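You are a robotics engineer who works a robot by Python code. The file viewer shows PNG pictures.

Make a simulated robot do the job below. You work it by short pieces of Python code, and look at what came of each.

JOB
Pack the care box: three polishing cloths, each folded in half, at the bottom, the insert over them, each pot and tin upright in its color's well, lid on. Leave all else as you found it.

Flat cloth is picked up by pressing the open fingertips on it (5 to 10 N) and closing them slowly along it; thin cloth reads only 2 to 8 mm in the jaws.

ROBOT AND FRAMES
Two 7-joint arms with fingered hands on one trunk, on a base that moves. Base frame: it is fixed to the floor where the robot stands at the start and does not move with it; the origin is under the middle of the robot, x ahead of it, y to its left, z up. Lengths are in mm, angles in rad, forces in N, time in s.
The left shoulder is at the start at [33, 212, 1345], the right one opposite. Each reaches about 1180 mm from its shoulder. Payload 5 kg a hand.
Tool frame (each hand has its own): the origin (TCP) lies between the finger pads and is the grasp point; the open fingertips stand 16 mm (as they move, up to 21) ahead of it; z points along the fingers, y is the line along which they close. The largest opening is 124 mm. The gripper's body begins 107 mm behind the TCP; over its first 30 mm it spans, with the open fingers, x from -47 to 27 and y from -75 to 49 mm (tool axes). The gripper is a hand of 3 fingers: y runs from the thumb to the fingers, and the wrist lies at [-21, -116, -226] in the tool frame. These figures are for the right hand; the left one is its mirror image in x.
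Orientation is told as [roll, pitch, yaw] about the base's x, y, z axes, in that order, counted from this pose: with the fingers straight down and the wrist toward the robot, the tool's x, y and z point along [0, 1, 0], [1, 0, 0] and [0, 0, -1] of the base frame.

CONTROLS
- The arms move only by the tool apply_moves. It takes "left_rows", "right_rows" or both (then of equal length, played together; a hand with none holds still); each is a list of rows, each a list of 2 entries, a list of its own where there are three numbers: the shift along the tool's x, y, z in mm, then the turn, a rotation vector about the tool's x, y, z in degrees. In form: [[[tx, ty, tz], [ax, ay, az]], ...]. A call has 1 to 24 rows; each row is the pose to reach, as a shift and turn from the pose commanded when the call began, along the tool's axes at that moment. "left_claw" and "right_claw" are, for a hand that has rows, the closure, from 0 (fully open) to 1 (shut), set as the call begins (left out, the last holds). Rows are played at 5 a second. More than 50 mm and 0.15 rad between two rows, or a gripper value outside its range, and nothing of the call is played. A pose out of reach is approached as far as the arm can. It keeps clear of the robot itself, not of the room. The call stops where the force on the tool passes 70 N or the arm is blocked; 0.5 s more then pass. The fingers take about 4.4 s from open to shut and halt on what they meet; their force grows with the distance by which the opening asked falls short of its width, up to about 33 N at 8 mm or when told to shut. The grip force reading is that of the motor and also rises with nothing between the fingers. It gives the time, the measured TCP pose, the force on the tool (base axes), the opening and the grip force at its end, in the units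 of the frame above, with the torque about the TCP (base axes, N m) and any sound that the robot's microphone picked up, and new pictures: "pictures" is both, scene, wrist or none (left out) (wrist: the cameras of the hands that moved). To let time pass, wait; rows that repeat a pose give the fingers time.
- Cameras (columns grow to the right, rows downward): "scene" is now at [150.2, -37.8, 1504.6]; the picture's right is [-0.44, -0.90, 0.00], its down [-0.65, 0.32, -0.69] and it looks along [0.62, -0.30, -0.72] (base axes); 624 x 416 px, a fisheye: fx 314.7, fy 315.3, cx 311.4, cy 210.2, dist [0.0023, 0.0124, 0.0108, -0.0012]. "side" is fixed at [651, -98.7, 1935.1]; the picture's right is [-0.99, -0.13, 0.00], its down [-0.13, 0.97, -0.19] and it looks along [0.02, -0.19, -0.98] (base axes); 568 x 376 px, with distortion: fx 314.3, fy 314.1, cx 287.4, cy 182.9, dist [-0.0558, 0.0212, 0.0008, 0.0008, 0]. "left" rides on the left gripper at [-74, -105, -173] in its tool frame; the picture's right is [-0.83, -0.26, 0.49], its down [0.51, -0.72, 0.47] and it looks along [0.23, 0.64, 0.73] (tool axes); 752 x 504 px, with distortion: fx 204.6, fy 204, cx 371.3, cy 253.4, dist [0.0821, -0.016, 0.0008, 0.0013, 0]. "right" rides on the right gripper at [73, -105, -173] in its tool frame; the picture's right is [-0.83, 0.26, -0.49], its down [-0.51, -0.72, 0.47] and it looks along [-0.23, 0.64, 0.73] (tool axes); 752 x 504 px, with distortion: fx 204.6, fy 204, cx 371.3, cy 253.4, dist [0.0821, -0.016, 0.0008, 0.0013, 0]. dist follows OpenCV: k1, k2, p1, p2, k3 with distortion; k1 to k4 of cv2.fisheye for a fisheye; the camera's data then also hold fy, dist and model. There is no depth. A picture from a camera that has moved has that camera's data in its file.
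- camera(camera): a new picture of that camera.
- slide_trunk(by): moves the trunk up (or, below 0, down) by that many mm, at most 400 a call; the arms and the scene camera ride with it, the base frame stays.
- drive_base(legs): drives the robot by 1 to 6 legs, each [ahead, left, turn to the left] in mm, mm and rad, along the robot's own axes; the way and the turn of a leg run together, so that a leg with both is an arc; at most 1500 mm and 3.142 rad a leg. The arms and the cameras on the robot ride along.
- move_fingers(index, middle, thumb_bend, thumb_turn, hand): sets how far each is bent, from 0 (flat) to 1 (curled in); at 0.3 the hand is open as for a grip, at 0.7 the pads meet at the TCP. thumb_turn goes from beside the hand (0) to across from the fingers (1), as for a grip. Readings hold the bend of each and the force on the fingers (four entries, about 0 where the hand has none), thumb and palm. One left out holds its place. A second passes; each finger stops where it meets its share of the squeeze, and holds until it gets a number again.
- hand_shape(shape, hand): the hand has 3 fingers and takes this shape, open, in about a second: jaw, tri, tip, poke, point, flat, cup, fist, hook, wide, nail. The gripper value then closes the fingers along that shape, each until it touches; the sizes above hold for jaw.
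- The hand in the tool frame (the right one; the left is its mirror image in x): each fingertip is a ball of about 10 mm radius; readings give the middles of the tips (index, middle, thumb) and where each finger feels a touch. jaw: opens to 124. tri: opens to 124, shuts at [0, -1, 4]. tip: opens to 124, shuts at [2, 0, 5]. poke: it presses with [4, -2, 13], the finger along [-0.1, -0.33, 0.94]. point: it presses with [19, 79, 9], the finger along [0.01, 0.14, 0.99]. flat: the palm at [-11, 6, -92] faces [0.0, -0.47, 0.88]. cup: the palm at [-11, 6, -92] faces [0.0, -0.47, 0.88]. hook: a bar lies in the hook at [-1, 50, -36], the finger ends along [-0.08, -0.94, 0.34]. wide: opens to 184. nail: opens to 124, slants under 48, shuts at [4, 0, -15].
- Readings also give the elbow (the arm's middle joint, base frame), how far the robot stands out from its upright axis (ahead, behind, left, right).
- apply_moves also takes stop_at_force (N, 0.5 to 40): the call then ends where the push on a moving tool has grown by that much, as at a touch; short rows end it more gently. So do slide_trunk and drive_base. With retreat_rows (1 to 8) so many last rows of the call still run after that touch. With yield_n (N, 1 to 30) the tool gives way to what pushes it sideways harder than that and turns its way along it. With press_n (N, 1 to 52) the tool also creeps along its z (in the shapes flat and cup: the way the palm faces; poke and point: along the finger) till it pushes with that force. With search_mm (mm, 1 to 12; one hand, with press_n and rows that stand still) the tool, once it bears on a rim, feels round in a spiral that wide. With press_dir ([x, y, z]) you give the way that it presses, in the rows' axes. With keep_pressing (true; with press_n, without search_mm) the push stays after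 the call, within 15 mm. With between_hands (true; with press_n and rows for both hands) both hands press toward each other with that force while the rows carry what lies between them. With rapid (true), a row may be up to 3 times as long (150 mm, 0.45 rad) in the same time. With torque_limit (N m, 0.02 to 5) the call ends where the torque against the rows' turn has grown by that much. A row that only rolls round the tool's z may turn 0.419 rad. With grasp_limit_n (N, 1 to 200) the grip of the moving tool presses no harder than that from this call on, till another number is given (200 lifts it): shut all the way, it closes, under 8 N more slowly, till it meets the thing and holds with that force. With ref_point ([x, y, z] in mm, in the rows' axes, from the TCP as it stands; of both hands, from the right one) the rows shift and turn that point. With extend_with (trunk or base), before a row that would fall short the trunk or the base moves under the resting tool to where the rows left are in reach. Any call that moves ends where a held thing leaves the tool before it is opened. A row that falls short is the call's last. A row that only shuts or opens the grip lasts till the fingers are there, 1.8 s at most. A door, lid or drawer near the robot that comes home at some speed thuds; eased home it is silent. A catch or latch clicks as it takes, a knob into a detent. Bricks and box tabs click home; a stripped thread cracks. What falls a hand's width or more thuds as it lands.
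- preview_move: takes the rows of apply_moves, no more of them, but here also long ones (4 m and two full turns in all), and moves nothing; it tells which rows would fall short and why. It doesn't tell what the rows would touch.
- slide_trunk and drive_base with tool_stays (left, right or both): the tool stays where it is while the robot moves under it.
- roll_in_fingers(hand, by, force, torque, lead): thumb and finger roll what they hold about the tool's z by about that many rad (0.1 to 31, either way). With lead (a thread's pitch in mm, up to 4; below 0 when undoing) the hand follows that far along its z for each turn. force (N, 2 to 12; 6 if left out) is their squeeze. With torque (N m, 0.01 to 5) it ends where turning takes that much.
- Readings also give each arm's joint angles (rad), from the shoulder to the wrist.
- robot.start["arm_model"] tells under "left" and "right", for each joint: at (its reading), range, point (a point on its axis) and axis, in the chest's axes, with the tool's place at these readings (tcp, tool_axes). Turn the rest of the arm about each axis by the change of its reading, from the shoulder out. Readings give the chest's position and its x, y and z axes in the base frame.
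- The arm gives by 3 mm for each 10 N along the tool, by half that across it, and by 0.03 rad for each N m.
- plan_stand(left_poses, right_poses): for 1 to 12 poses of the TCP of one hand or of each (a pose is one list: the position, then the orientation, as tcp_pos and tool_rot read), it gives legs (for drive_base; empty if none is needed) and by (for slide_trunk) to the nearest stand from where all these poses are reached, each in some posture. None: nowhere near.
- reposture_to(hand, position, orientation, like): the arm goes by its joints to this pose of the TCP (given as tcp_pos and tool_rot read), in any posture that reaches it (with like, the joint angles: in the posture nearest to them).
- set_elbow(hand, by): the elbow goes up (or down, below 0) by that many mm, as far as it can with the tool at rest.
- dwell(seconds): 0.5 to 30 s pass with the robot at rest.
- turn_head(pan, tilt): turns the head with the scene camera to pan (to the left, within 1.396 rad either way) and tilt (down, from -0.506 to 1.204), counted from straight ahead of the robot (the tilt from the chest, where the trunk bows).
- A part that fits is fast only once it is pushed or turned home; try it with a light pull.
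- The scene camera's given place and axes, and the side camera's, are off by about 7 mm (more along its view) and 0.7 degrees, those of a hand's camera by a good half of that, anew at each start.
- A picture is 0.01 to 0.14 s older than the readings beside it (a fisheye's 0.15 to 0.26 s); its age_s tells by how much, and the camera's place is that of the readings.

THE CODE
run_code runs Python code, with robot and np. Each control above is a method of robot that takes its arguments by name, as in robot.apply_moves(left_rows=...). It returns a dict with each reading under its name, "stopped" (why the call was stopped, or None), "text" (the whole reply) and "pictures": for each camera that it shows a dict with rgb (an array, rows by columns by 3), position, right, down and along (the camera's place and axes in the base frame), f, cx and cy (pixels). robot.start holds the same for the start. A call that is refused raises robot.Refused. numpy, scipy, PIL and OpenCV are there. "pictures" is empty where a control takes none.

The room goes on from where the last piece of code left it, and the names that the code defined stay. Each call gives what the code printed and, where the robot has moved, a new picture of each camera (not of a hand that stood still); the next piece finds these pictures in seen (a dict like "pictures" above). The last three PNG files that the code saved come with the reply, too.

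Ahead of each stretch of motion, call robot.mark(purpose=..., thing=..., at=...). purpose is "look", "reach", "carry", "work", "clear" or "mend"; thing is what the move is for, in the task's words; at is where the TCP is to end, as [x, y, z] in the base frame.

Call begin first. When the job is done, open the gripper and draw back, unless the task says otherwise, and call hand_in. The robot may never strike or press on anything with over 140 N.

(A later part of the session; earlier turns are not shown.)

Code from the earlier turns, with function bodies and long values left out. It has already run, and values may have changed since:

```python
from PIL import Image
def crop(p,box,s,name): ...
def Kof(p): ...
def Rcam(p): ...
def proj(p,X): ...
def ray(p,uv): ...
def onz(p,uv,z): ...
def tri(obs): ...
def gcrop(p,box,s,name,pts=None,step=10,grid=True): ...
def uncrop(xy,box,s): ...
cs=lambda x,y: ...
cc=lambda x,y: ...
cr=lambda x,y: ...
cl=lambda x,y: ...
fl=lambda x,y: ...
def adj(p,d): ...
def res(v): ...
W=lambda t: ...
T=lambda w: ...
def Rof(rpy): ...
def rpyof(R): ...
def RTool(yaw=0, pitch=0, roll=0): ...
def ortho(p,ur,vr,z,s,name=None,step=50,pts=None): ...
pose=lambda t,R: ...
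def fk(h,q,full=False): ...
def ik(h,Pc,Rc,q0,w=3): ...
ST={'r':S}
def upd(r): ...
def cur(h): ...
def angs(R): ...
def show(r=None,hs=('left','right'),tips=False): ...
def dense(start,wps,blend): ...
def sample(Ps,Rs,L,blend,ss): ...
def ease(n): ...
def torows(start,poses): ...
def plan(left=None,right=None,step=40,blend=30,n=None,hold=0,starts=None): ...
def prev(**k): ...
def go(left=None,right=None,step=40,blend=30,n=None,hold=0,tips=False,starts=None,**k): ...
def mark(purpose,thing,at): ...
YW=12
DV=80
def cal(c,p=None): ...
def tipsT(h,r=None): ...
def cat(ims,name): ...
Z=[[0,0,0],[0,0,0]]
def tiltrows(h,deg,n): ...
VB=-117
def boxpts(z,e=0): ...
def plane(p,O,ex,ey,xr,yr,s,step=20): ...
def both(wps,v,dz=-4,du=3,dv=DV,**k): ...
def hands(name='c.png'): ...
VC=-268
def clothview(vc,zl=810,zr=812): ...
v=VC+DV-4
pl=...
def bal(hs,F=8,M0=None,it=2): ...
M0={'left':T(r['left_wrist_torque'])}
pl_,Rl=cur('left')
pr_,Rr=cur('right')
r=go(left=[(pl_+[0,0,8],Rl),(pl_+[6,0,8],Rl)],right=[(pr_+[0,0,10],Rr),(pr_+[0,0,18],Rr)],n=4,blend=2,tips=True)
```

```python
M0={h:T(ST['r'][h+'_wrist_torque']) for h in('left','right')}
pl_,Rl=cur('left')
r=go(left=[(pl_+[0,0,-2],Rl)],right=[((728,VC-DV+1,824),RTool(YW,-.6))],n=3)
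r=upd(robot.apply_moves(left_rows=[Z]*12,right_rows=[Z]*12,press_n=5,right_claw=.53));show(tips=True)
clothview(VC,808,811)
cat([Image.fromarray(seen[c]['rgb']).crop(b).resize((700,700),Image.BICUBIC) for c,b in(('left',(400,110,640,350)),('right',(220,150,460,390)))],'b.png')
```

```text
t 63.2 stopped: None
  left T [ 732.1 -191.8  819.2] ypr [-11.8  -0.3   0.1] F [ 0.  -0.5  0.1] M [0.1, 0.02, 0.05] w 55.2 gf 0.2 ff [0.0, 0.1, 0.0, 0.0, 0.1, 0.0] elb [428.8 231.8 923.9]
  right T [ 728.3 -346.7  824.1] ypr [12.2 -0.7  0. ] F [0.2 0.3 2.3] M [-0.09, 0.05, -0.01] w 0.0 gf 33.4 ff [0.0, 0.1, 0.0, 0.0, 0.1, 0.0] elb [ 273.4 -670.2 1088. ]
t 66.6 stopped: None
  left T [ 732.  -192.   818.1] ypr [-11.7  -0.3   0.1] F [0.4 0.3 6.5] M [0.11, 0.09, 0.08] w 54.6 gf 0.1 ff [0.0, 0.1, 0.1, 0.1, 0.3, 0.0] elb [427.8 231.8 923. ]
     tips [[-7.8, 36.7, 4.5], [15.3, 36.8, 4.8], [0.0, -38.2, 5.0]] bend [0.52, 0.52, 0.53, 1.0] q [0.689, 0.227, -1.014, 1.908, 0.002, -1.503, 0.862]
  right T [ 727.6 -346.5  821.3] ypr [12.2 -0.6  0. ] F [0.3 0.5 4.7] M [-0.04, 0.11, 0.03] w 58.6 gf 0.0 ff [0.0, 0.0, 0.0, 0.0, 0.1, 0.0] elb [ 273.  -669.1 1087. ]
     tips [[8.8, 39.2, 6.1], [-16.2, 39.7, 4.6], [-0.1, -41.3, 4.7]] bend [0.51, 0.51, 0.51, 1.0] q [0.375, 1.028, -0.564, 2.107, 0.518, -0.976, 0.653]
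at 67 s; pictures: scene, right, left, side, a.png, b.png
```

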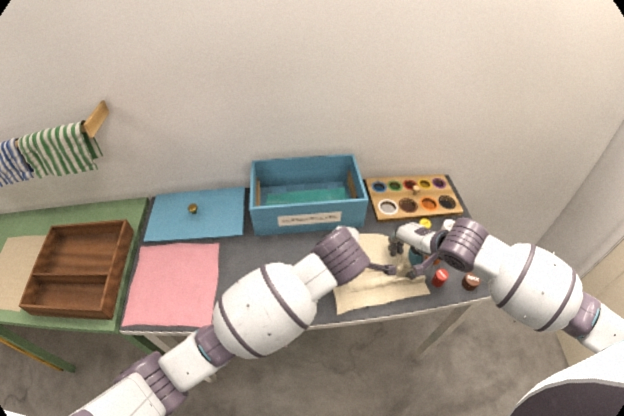

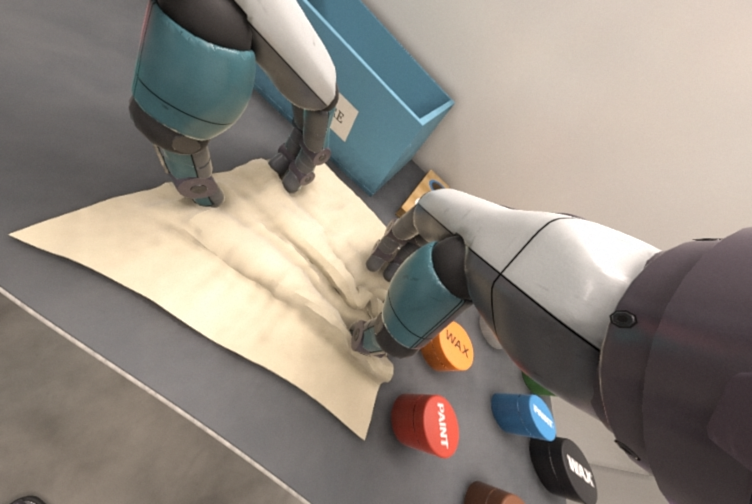

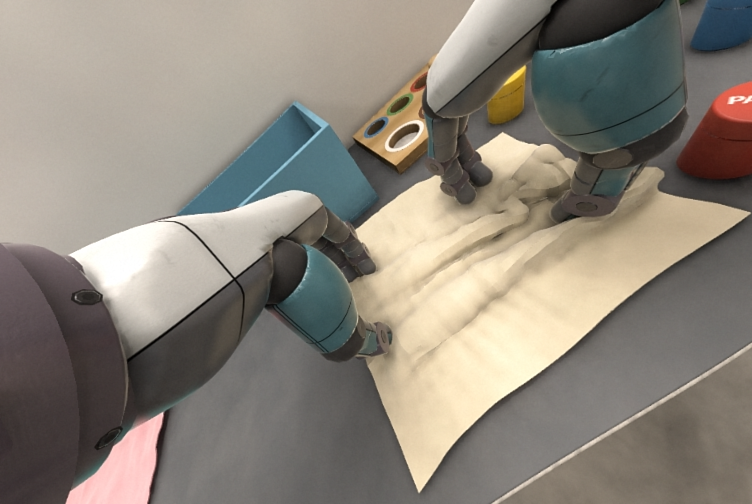

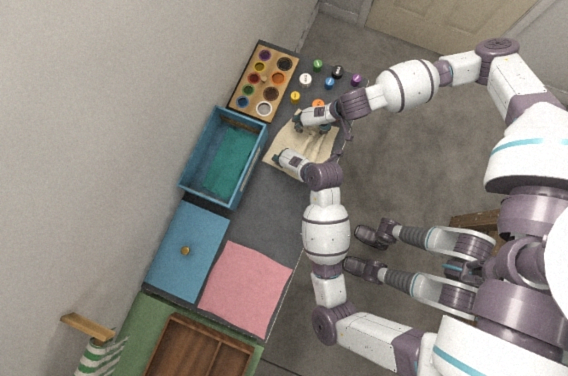

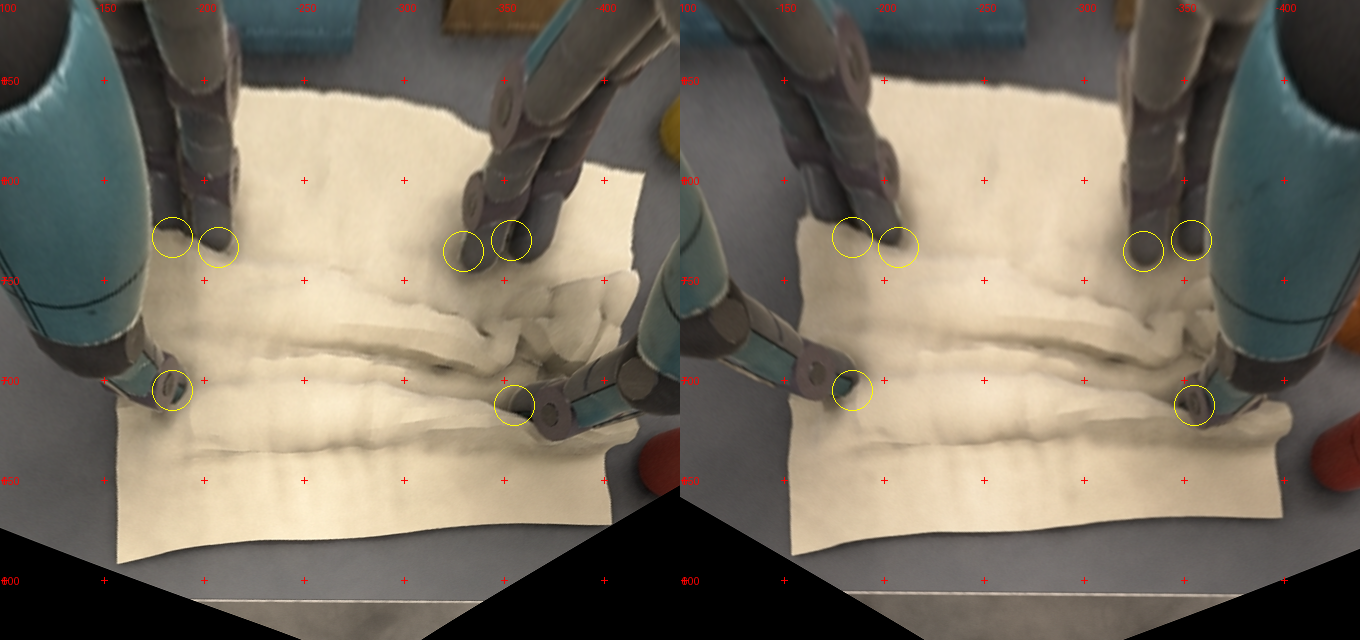

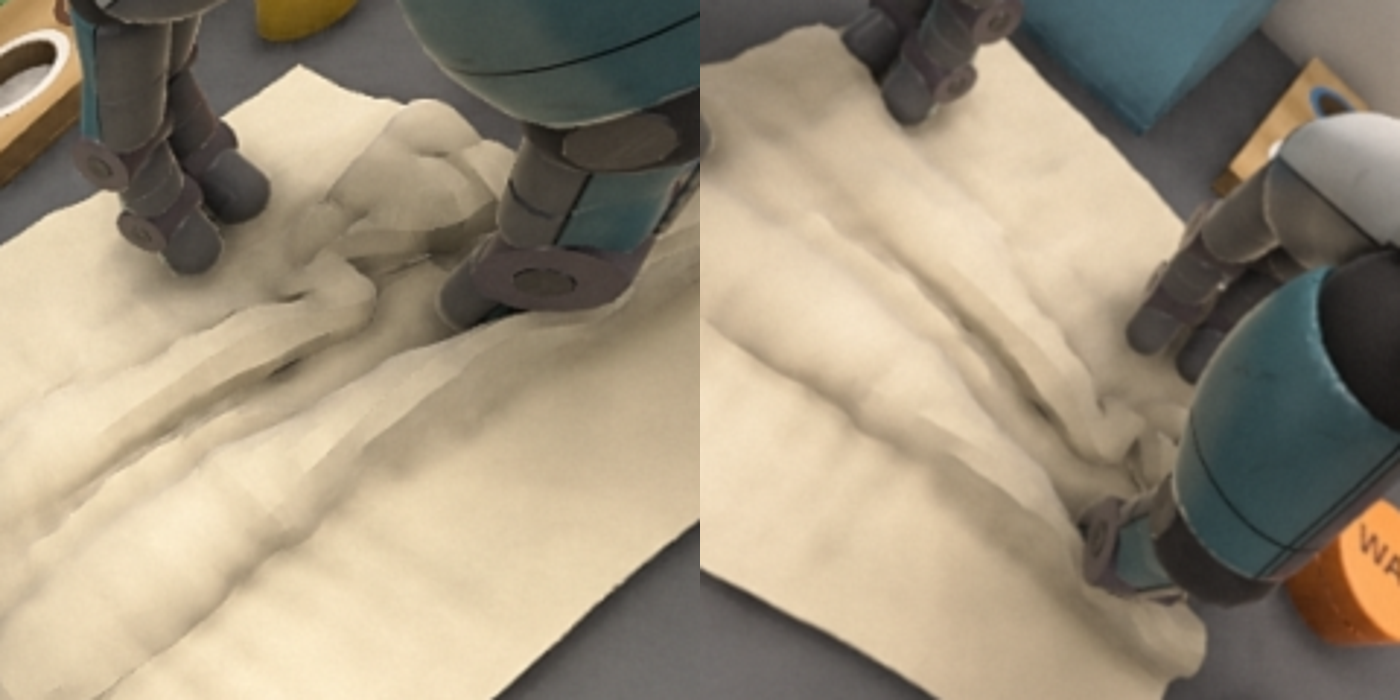

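```python
def tcp_for(point,R,off): return np.array(point,float)-T(R@np.array(off,float))
p,Rr=cur('right');off=(-3,39,5.3);Fp=p+T(Rr@np.array(off))
ps=[]
for k,(du,pit) in enumerate([(0,2),(0,6),(2,10),(8,11),(16,11),(24,11),(31,11),(35,11)]):
    R=RTool(YW,pit);ps.append((tcp_for(Fp+[du,2*du/35,0],R,off),R))
r=upd(robot.apply_moves(right_rows=torows((p,Rr),ps),press_n=5));show(tips=True)
clothview(VC,808,811)
cat([Image.fromarray(seen[c]['rgb']).crop(b).resize((700,700),Image.BICUBIC) for c,b in(('left',(400,110,640,350)),('right',(220,150,460,390)))],'b.png')
```

```text
t 68.7 stopped: None
  left T [ 731.6 -192.6  818. ] ypr [-11.9  -0.4   0.1] F [ 2.1 -1.2  4. ] M [0.08, 0.04, -0.04] w 54.6 gf 0.0 ff [0.1, 0.0, 0.1, 0.0, 0.1, 0.0] elb [428.7 232.1 922.8]
     tips [[-7.8, 36.7, 4.5], [15.6, 36.5, 4.5], [0.4, -38.1, 3.1]] bend [0.52, 0.52, 0.53, 1.0] q [0.689, 0.227, -1.016, 1.906, 0.003, -1.499, 0.86]
  right T [ 763.2 -344.1  828. ] ypr [12.1 10.4 -0. ] F [-7.1 -0.6 10.4] M [0.08, -0.2, 0.03] w 57.5 gf 0.2 ff [0.6, 0.0, 0.0, 0.1, 0.1, 0.0] elb [ 338.8 -639.9 1068.1]
     tips [[9.6, 37.6, 3.4], [-16.2, 37.0, 4.7], [-0.1, -41.3, 4.7]] bend [0.52, 0.52, 0.52, 1.0] q [0.59, 0.93, -0.632, 1.97, 0.716, -1.213, 0.513]
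at 69 s; pictures: scene, right, side, a.png, b.png
```

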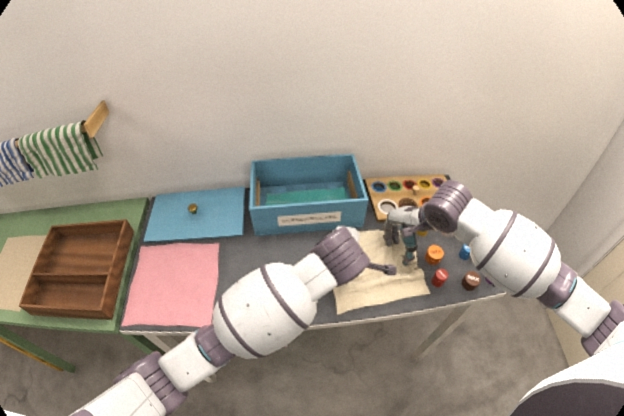

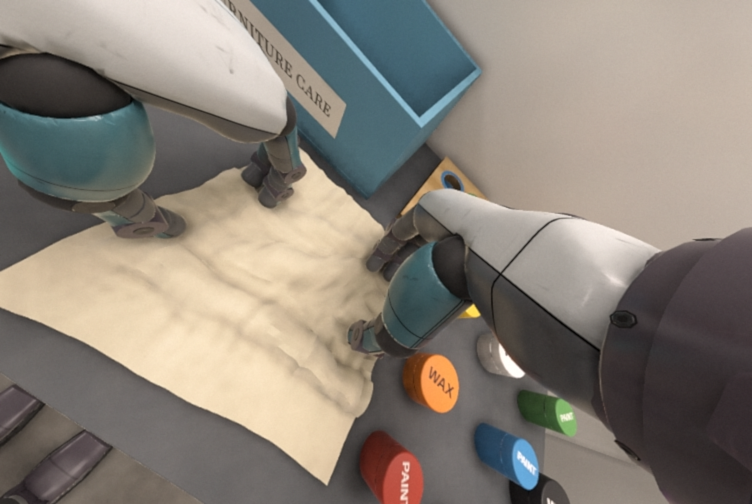

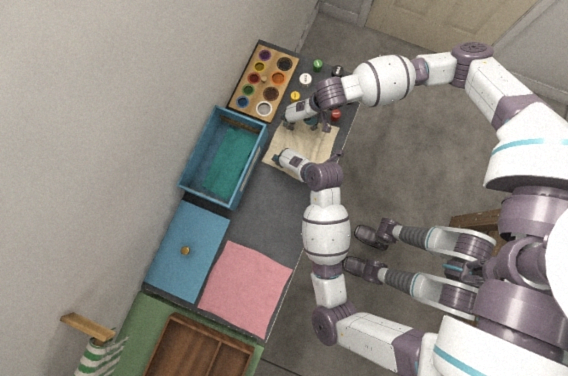

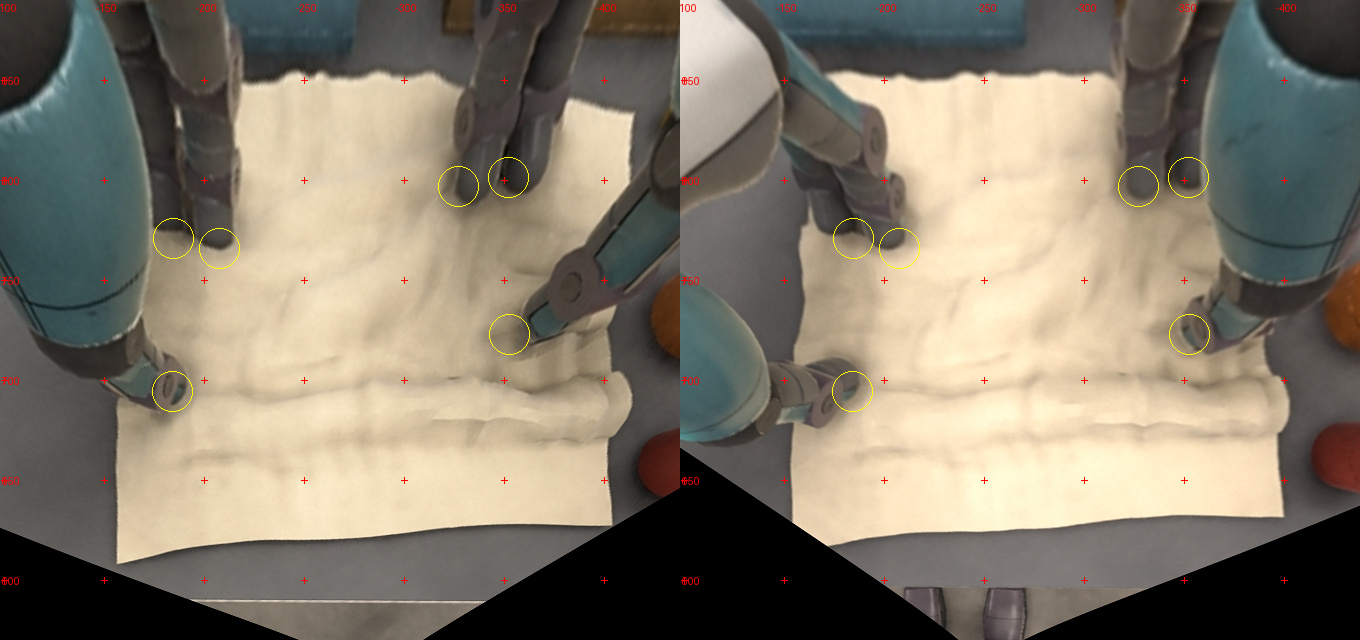

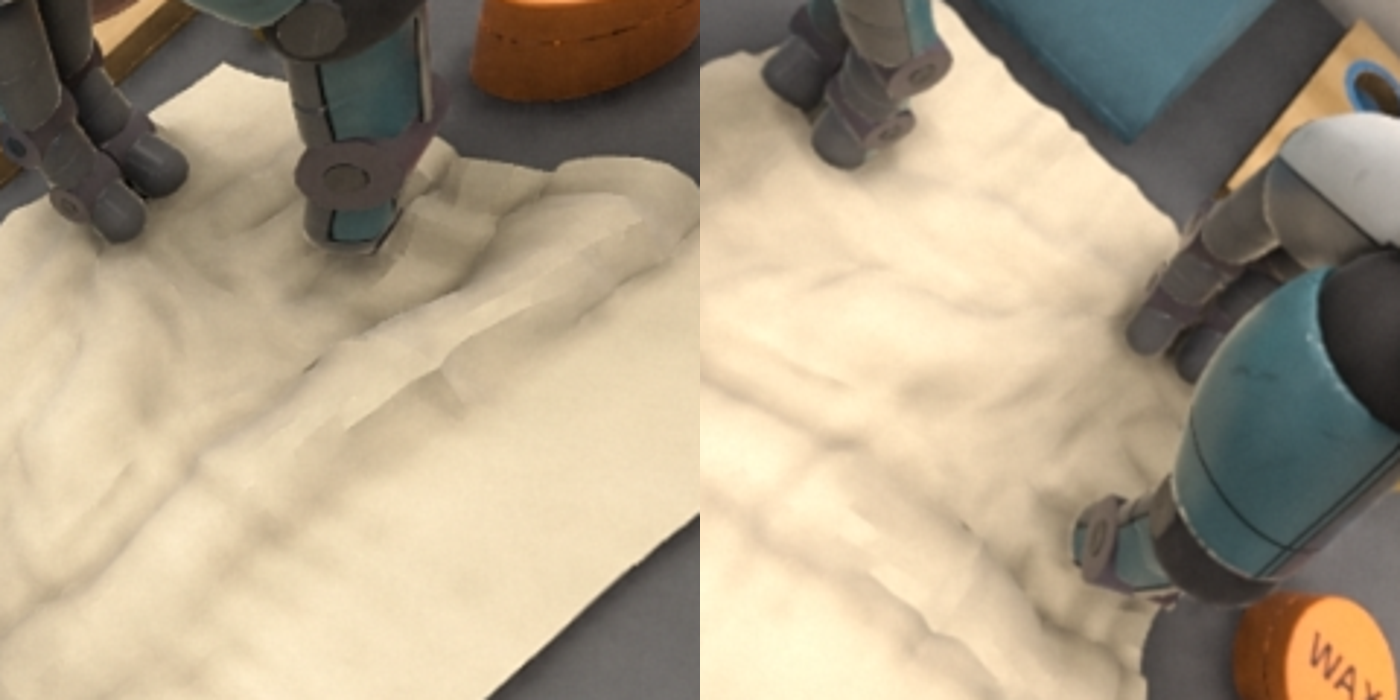

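```python
offT=(0,-41,4.5);p,Rr=cur('right');Rb=RTool(YW,-10)
r=go(right=[(p+[-3,0,22],Rr),(tcp_for((660,-356,842),Rb,offT),Rb),(tcp_for((650,-356,820),Rb,offT),Rb)],step=25,blend=12)
p,Rr=cur('right')
r=upd(robot.apply_moves(right_rows=torows((p,Rr),[(p+[du,0,0],Rr) for du in(0,0,0,-2,-7,-13,-19,-24,-27)]),press_n=4));show(tips=True)
clothview(VC,808,811)
```

```text
t 71.2 stopped: None
  right T [ 689.8 -348.2  827.9] ypr [11.7 -9.5  0. ] F [ 0.2 -0.   0.7] M [-0.03, 0.03, 0.0] w 59.2 gf 0.0 ff [0.0, 0.1, 0.1, 0.1, 0.4, 0.0] elb [ 214.  -684.4 1103.8]
t 73.5 stopped: None
  left T [ 732.4 -192.4  818.1] ypr [-11.8  -0.5   0.2] F [ 0.7 -0.1  6. ] M [0.1, 0.23, 0.03] w 55.2 gf 0.0 ff [0.0, 0.1, 0.1, 0.0, 0.5, 0.0] elb [427.9 231.6 923.1]
     tips [[-7.8, 36.7, 4.5], [15.6, 36.5, 4.5], [0.2, -38.2, 3.2]] bend [0.52, 0.52, 0.52, 1.0] q [0.689, 0.227, -1.016, 1.908, 0.0, -1.499, 0.862]
  right T [ 664.4 -347.3  827.3] ypr [11.8 -9.3 -0.1] F [4.1 0.  7.2] M [-0.05, 0.18, 0.01] w 57.5 gf 0.1 ff [0.0, 0.1, 0.0, 0.0, 6.6, 0.0] elb [ 198.1 -690.4 1115. ]
     tips [[8.7, 39.9, 4.8], [-16.0, 39.2, 5.0], [0.5, -38.0, 4.0]] bend [0.51, 0.51, 0.51, 1.0] q [0.052, 1.105, -0.412, 2.258, 0.227, -0.81, 0.86]
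at 73 s; pictures: scene, right, side, a.png
```

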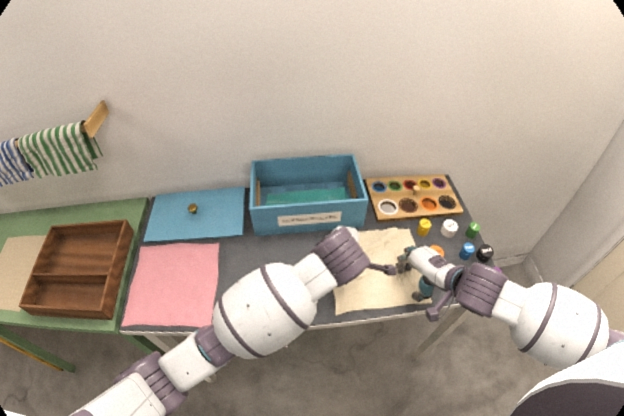

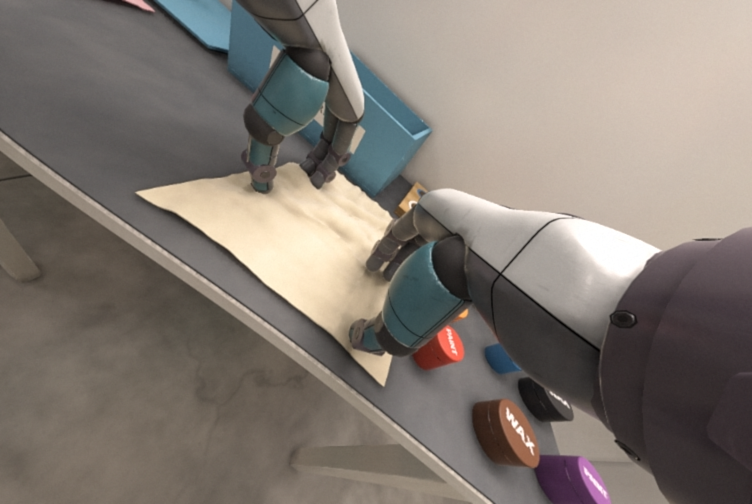

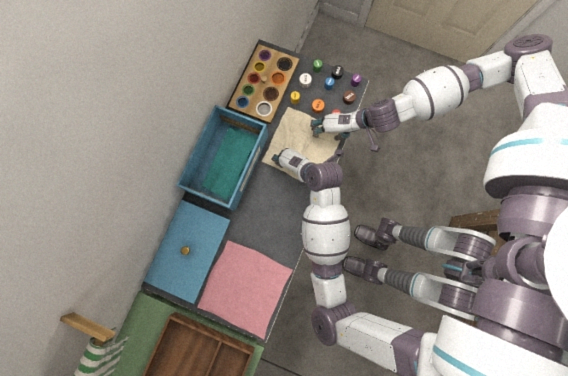

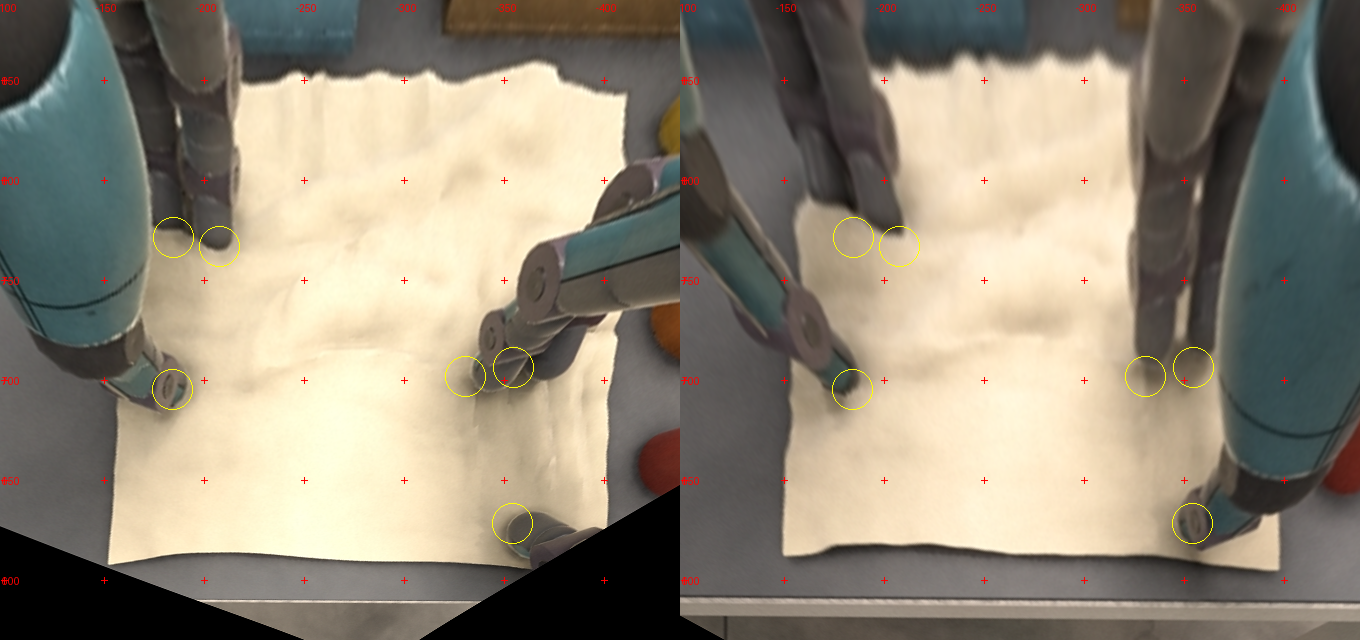

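```python
mark('reach','cream polishing cloth',(730,VC-DV,822))
p,Rr=cur('right');Rb=RTool(YW,-.55)
r=go(right=[(p+[0,0,18],Rr),((722,VC-DV,842),Rb),((730,VC-DV,828),Rb)],step=22,blend=10,right_claw=.56)
M0['right']=T(r['right_wrist_torque'])
r=upd(robot.apply_moves(left_rows=[Z]*5,right_rows=[Z]*5,press_n=8));show(tips=True)
bal(['left','right'],8,M0)
clothview(VC,808,811)
```

```text
t 75.1 stopped: None
  right T [ 728.8 -348.3  824.7] ypr [12.  -0.5 -0. ] F [-0.   0.1  0.1] M [-0.03, 0.0, -0.02] w 54.4 gf 0.0 ff [0.0, 0.0, 0.0, 0.0, 0.0, 0.0] elb [ 272.  -668.4 1084.9]
t 76.6 stopped: None
  left T [ 732.1 -192.5  818. ] ypr [-11.8  -0.2   0.1] F [ 1.4 -0.4  9.1] M [0.13, 0.16, 0.05] w 54.6 gf 0.1 ff [0.0, 0.1, 0.0, 0.1, 1.2, 0.1] elb [429.  231.1 923. ]
     tips [[-7.8, 36.7, 4.5], [15.6, 36.5, 4.5], [0.0, -38.0, 3.8]] bend [0.52, 0.52, 0.53, 1.0] q [0.689, 0.225, -1.014, 1.904, 0.005, -1.501, 0.86]
  right T [ 729.2 -348.2  821.7] ypr [12.  -0.6 -0. ] F [0.8 1.1 9.6] M [-0.11, 0.12, -0.04] w 54.2 gf 0.2 ff [0.1, 0.1, 0.0, 0.1, 3.7, 0.0] elb [ 271.4 -666.6 1082.9]
     tips [[9.6, 37.5, 5.2], [-16.1, 37.1, 5.6], [0.5, -37.8, 4.2]] bend [0.52, 0.52, 0.54, 1.0] q [0.367, 1.018, -0.546, 2.101, 0.522, -0.981, 0.641]
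tilt {'left': 0.21733408623626707, 'right': 0.21687259922525184}
t 77.8 stopped: None
  left T [ 732.9 -192.7  818.2] ypr [-11.8  -0.3   0.1] F [ 1.4 -0.5  8.1] M [0.13, -0.06, 0.03] w 54.6 gf 0.2 ff [0.0, 0.0, 0.0, 0.1, 0.2, 0.0] elb [429.  231.1 923. ]
  right T [ 729.4 -348.2  821.5] ypr [12.  -0.8  0. ] F [0.7 1.  4.5] M [-0.04, -0.16, 0.0] w 55.6 gf 0.1 ff [0.1, 0.1, 0.0, 0.0, 0.1, 0.1] elb [ 270.5 -666.8 1083.1]
tilt {'left': -0.1600414734077089, 'right': -0.25393198993991145}
t 79.0 stopped: None
  left T [ 732.6 -191.9  818.2] ypr [-11.6  -0.2   0.1] F [1.5 0.3 8.2] M [0.12, 0.08, 0.1] w 54.0 gf 0.1 ff [0.0, 0.0, 0.0, 0.1, 0.6, 0.0] elb [429.  231.1 923. ]
  right T [ 729.6 -348.1  821.8] ypr [12.1 -0.9  0.3] F [-0.7  0.2  9.6] M [0.04, 0.02, -0.02] w 53.3 gf 0.0 ff [0.4, 0.1, 0.0, 0.1, 3.0, 0.1] elb [ 270.6 -667.7 1083. ]
at 79 s; pictures: scene, right, side, a.png
```

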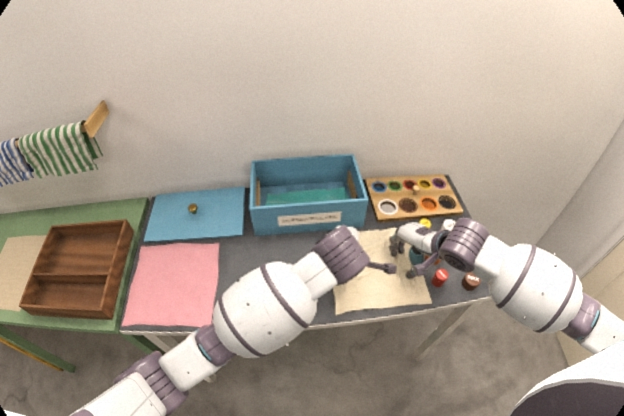

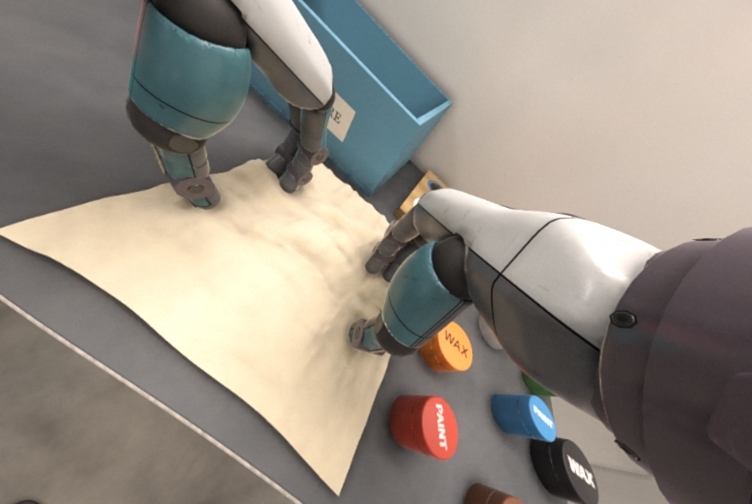

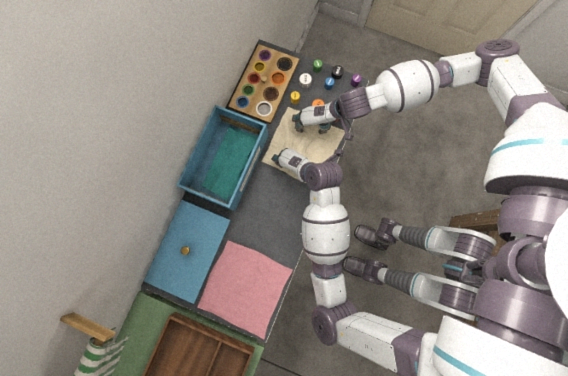

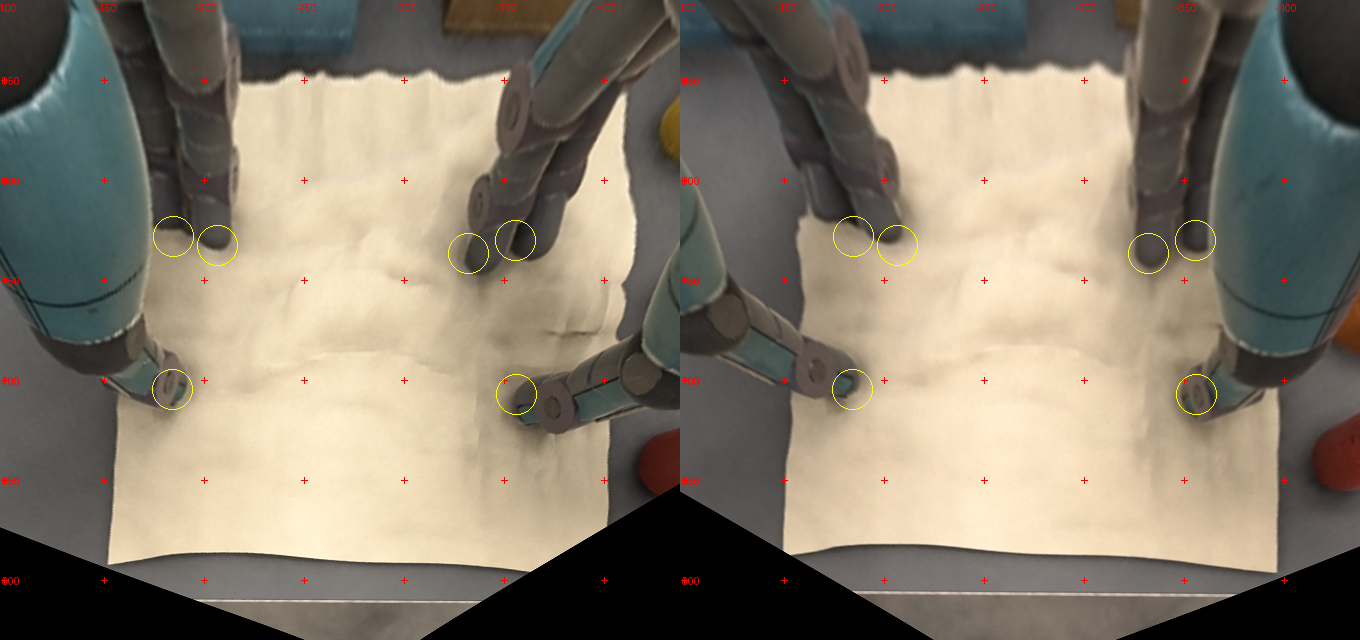

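```python
mark('work','cream polishing cloth',(731,VC,820))
r=upd(robot.apply_moves(left_rows=[Z]*2,right_rows=[Z]*2,press_n=7,left_claw=.8,right_claw=.8));show(tips=True)
clothview(VC,808,811)
cat([Image.fromarray(seen[c]['rgb']).crop(b).resize((700,700),Image.BICUBIC) for c,b in(('left',(400,110,640,350)),('right',(130,110,370,350)))],'b.png')
```

```text
t 81.3 stopped: None
  left T [ 732.3 -193.   816.8] ypr [-11.8  -0.5  -0.2] F [ 1.7 -2.8  9.9] M [0.03, -0.02, 0.03] w 12.6 gf 1.3 ff [0.2, 0.0, 0.0, 0.0, 1.8, 0.0] elb [426.6 231.4 923.1]
     tips [[-7.7, 8.9, 4.7], [15.1, 16.3, 3.8], [-0.2, -11.2, 2.1]] bend [0.7, 0.67, 0.66, 1.0] q [0.684, 0.227, -1.011, 1.904, 0.002, -1.492, 0.86]
  right T [ 730.1 -348.1  820.1] ypr [12.  -0.9  0.3] F [ 2.1 -0.4 11.3] M [0.04, 0.05, -0.02] w 11.5 gf 1.4 ff [3.2, 0.0, 0.0, 0.0, 4.5, 0.0] elb [ 271.3 -666.4 1082.1]
     tips [[7.5, 11.3, 3.5], [-15.7, 13.6, 3.7], [0.8, -10.6, 1.9]] bend [0.7, 0.68, 0.66, 1.0] q [0.363, 1.018, -0.546, 2.098, 0.524, -0.97, 0.639]
at 82 s; pictures: scene, right, left, side, a.png, b.png
```

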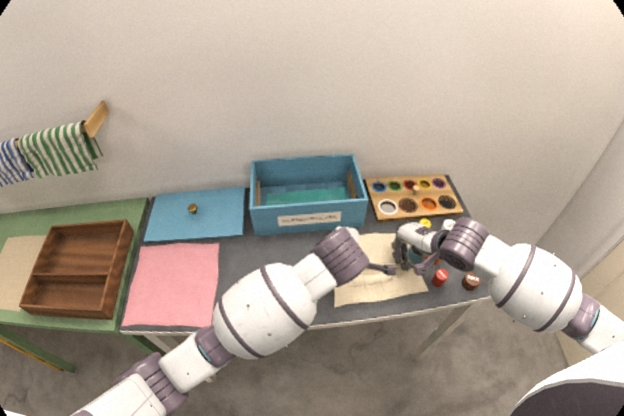

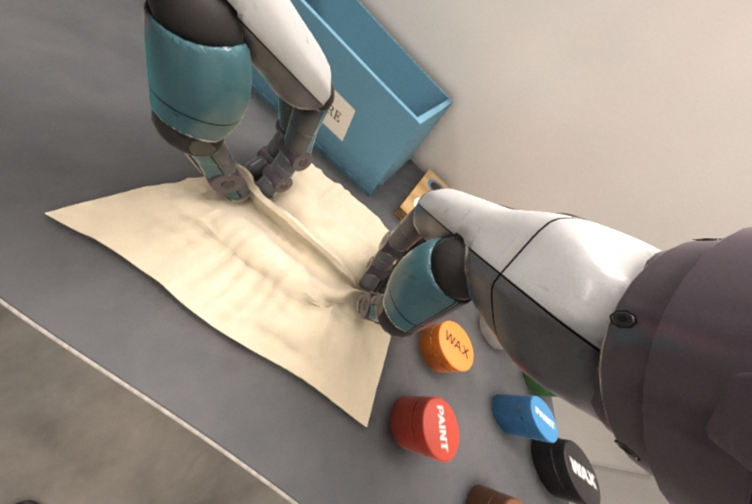

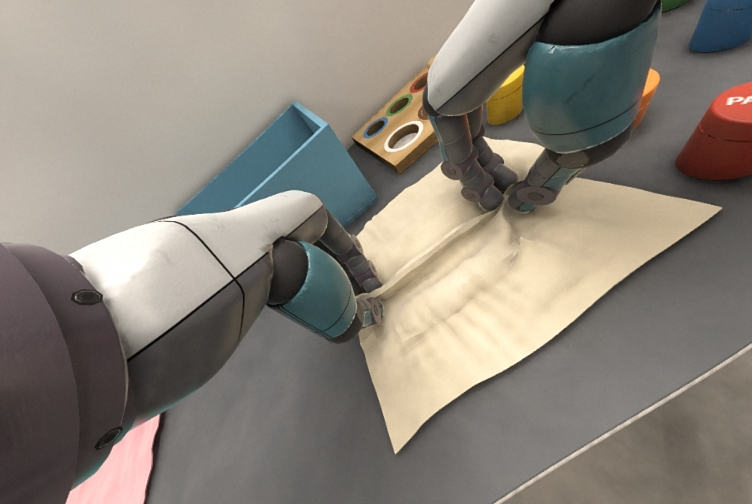

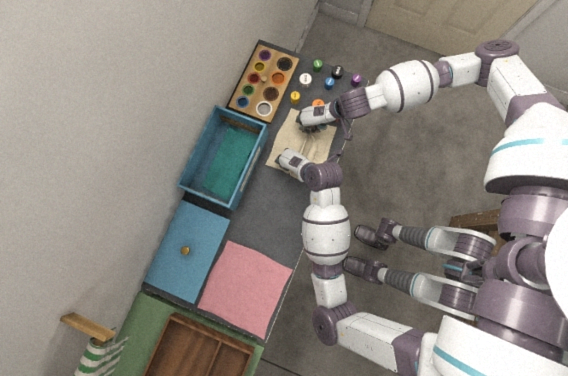

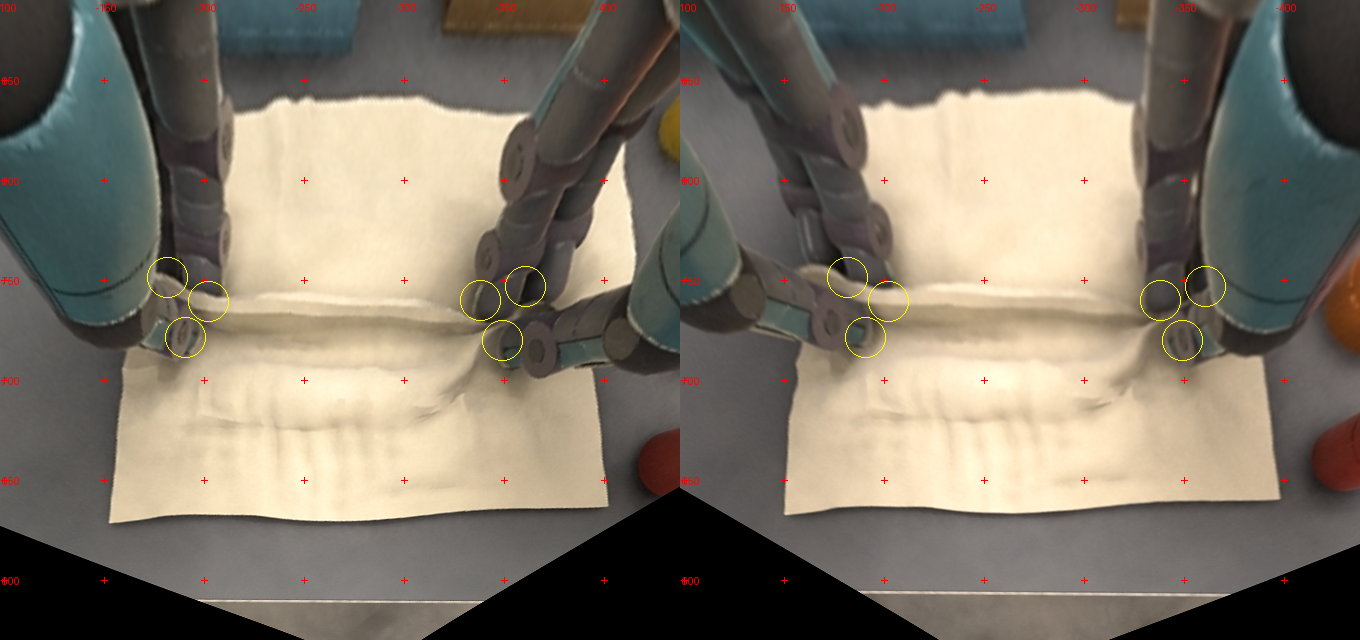

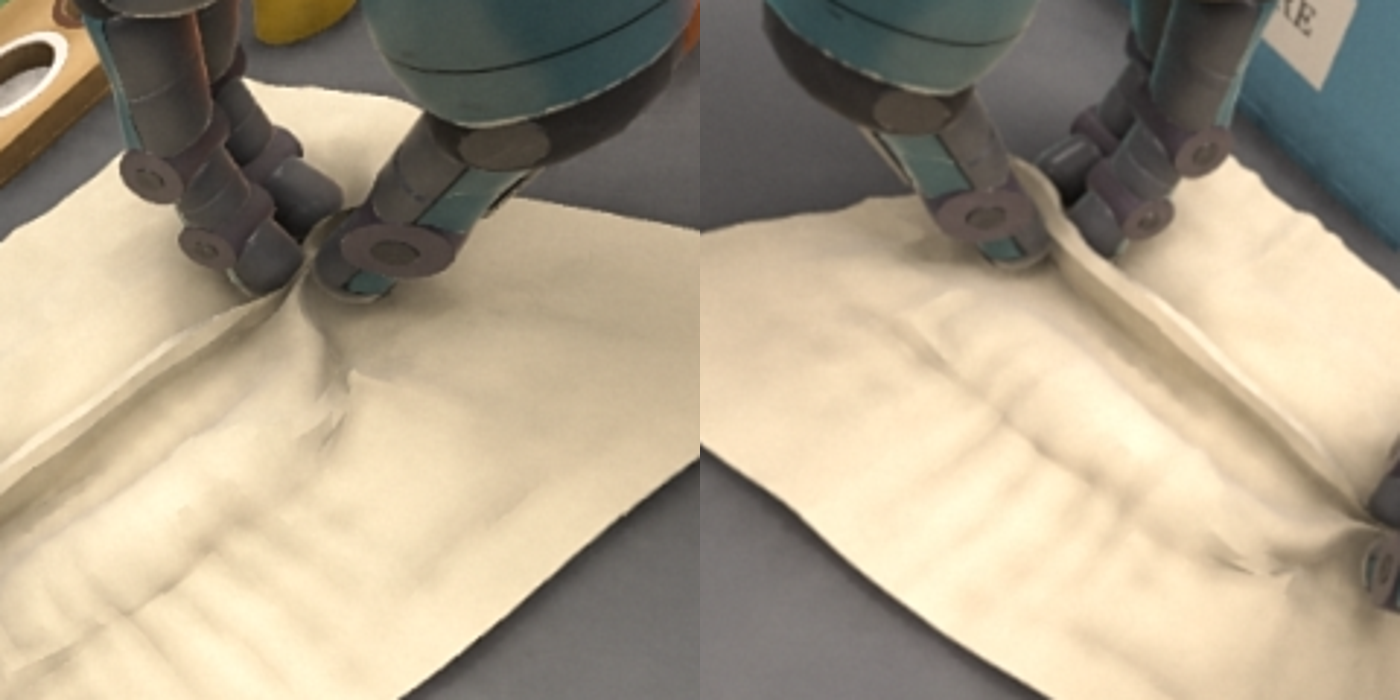

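```python
r=upd(robot.apply_moves(left_rows=[Z],right_rows=[Z],left_claw=1,right_claw=1,grasp_limit_n=14));show(tips=True)
mark('carry','cream polishing cloth',(790,VB,985))
pl_,_=cur('left');pr_,_=cur('right')
r=go(left=[(pl_+[0,1,35],RTool(-YW))],right=[(pr_+[0,0,35],RTool(YW))],step=14,tips=True)
hands()
```

```text
t 82.4 stopped: None
  left T [ 732.5 -192.6  817.1] ypr [-11.7  -0.4  -0.1] F [ 1.4 -2.1  9.6] M [-0.07, 0.0, 0.02] w 7.1 gf 14.0 ff [0.7, 0.0, 0.1, 0.0, 1.0, 0.1] elb [426.6 231.4 923.1]
     tips [[-8.0, 7.5, 4.0], [15.1, 10.1, 3.6], [-0.5, -11.6, 2.3]] bend [0.71, 0.7, 0.68, 1.0] q [0.686, 0.227, -1.011, 1.904, 0.002, -1.494, 0.86]
  right T [ 730.4 -347.6  820.2] ypr [12.  -1.   0.3] F [ 1.8  1.  10.1] M [0.07, -0.02, -0.01] w 7.3 gf 13.8 ff [6.6, 0.0, 0.1, 0.0, 0.5, 0.1] elb [ 271.3 -666.4 1082.1]
     tips [[8.2, 9.7, 4.3], [-16.2, 9.5, 3.5], [1.2, -8.6, 1.9]] bend [0.7, 0.7, 0.68, 1.0] q [0.363, 1.018, -0.545, 2.098, 0.522, -0.969, 0.639]
t 84.1 stopped: None
  left T [ 732.5 -191.8  847.3] ypr [-12.3   0.2   0. ] F [ 0.6 -1.  -0.2] M [0.06, 0.09, 0.02] w 2.3 gf 13.7 ff [0.0, 0.0, 0.0, 0.0, 0.0, 0.0] elb [437.4 227.  927.1]
     tips [[-9.3, 8.4, 4.6], [15.4, 7.8, 3.8], [0.4, -9.7, 3.5]] bend [0.7, 0.71, 0.69, 1.0] q [0.707, 0.216, -0.99, 1.946, 0.033, -1.56, 0.833]
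  right T [ 729.7 -348.5  850.6] ypr [12.   0.4 -0.2] F [0.1 0.8 0. ] M [-0.03, 0.01, -0.03] w 5.0 gf 13.9 ff [0.0, 0.1, 0.1, 0.1, 0.1, 0.0] elb [ 279.1 -672.5 1094. ]
     tips [[8.4, 10.1, 3.3], [-14.9, 7.8, 2.6], [1.2, -8.6, 1.9]] bend [0.7, 0.71, 0.68, 1.0] q [0.4, 1.04, -0.532, 2.142, 0.574, -1.045, 0.639]
at 84 s; pictures: scene, right, left, side, c.png
```

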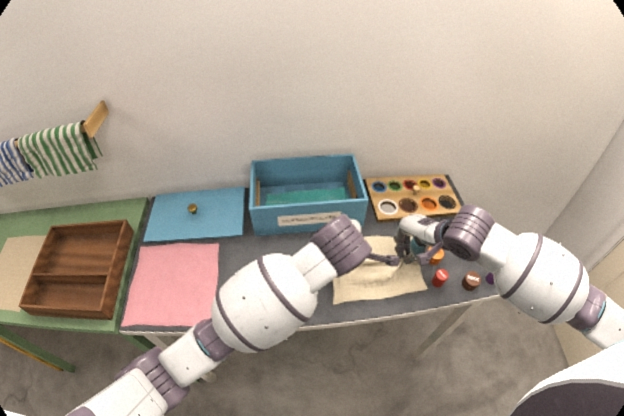

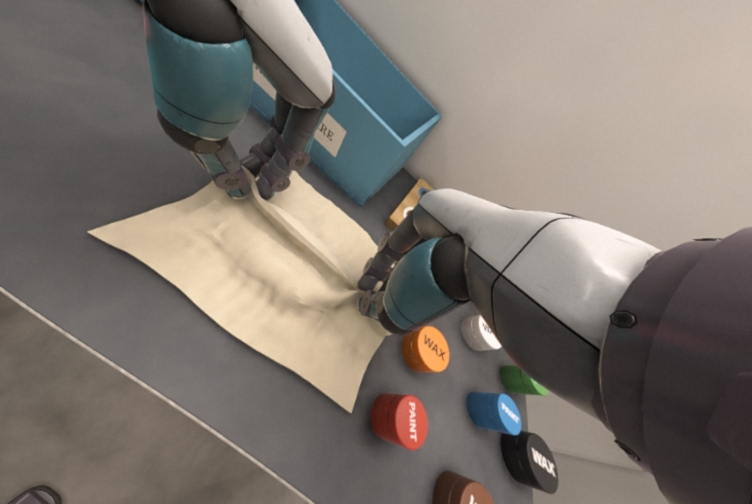

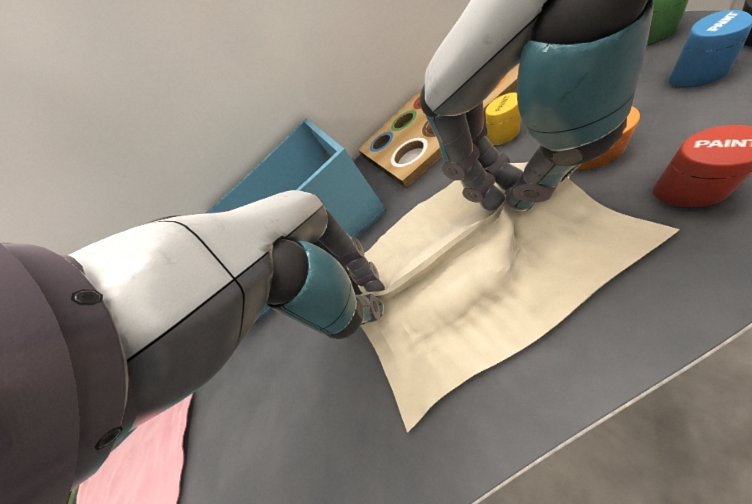

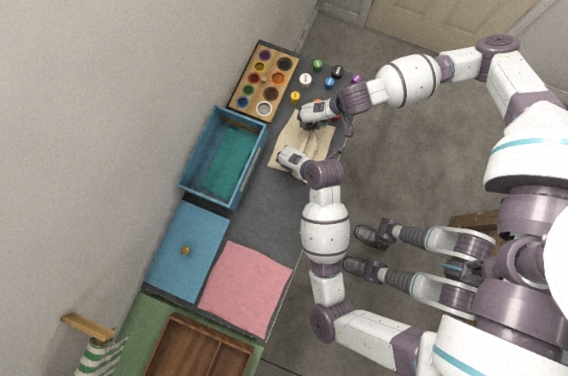

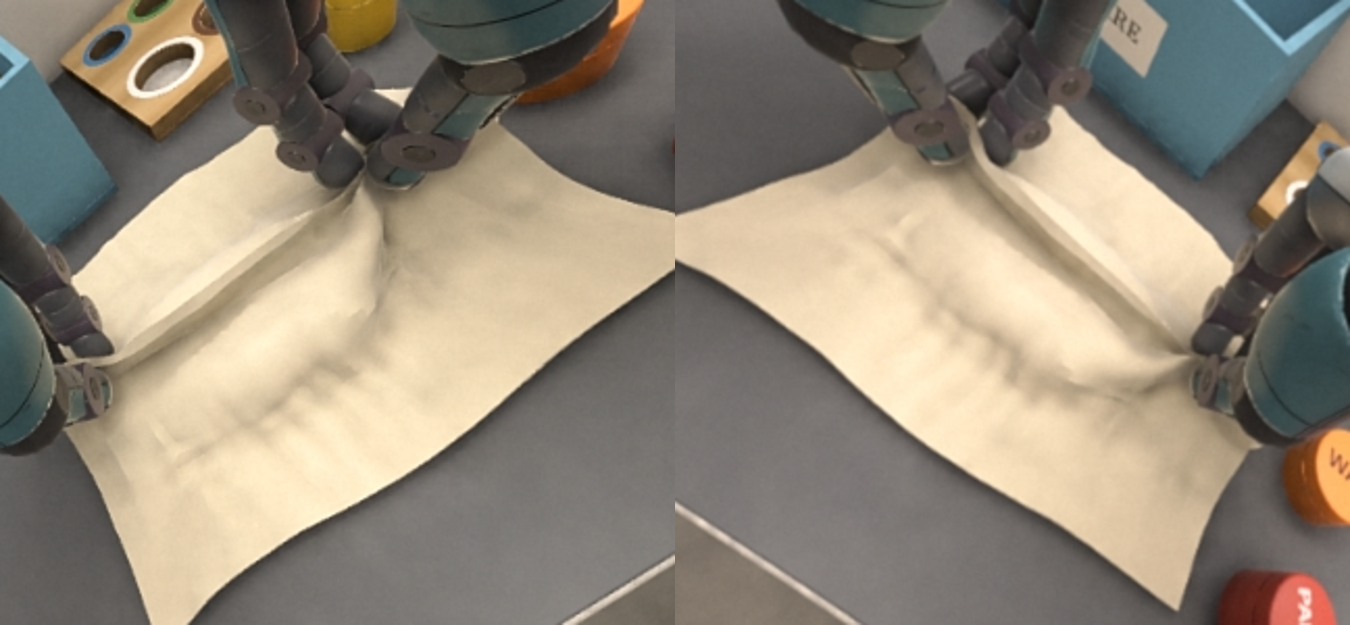

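```python
V2=-112;DV2=78.3
r=go(left=[((733,-191,945),RTool(-YW)),((792,V2+DV2+1,982),RTool(-YW))],right=[((730,-348.5,949),RTool(YW)),((789,V2-DV2,986),RTool(YW))],step=22,blend=50,tips=True)
hands()
crop(robot.camera(camera='scene')['pictures']['scene'],(230,140,400,270),6,'b.png')
```

```text
t 88.1 stopped: None
  left T [791.7 -32.9 982.5] ypr [-11.8   0.2   0.1] F [ 0.5 -1.2 -0.1] M [0.1, 0.09, 0.04] w 2.3 gf 14.1 ff [0.0, 0.1, 0.0, 0.0, 0.1, 0.0] elb [481.2 341.5 993.8]
     tips [[-9.3, 8.4, 4.6], [15.4, 7.8, 3.8], [0.4, -9.7, 3.5]] bend [0.7, 0.71, 0.69, 1.0] q [0.85, 0.454, -0.75, 2.128, 0.382, -1.676, 0.721]
  right T [ 788.5 -190.1  985.2] ypr [11.9  0.1  0.2] F [ 0.   0.6 -0.1] M [-0.03, -0.02, -0.02] w 5.0 gf 14.3 ff [0.1, 0.1, 0.0, 0.1, 0.0, 0.0] elb [ 435.5 -562.3 1036.9]
     tips [[8.4, 10.1, 3.3], [-14.9, 7.8, 2.6], [1.2, -8.6, 1.9]] bend [0.7, 0.71, 0.68, 1.0] q [0.812, 0.703, -0.67, 2.187, 0.559, -1.534, 0.702]
at 88 s; pictures: scene, right, left, side, c.png, b.png
```

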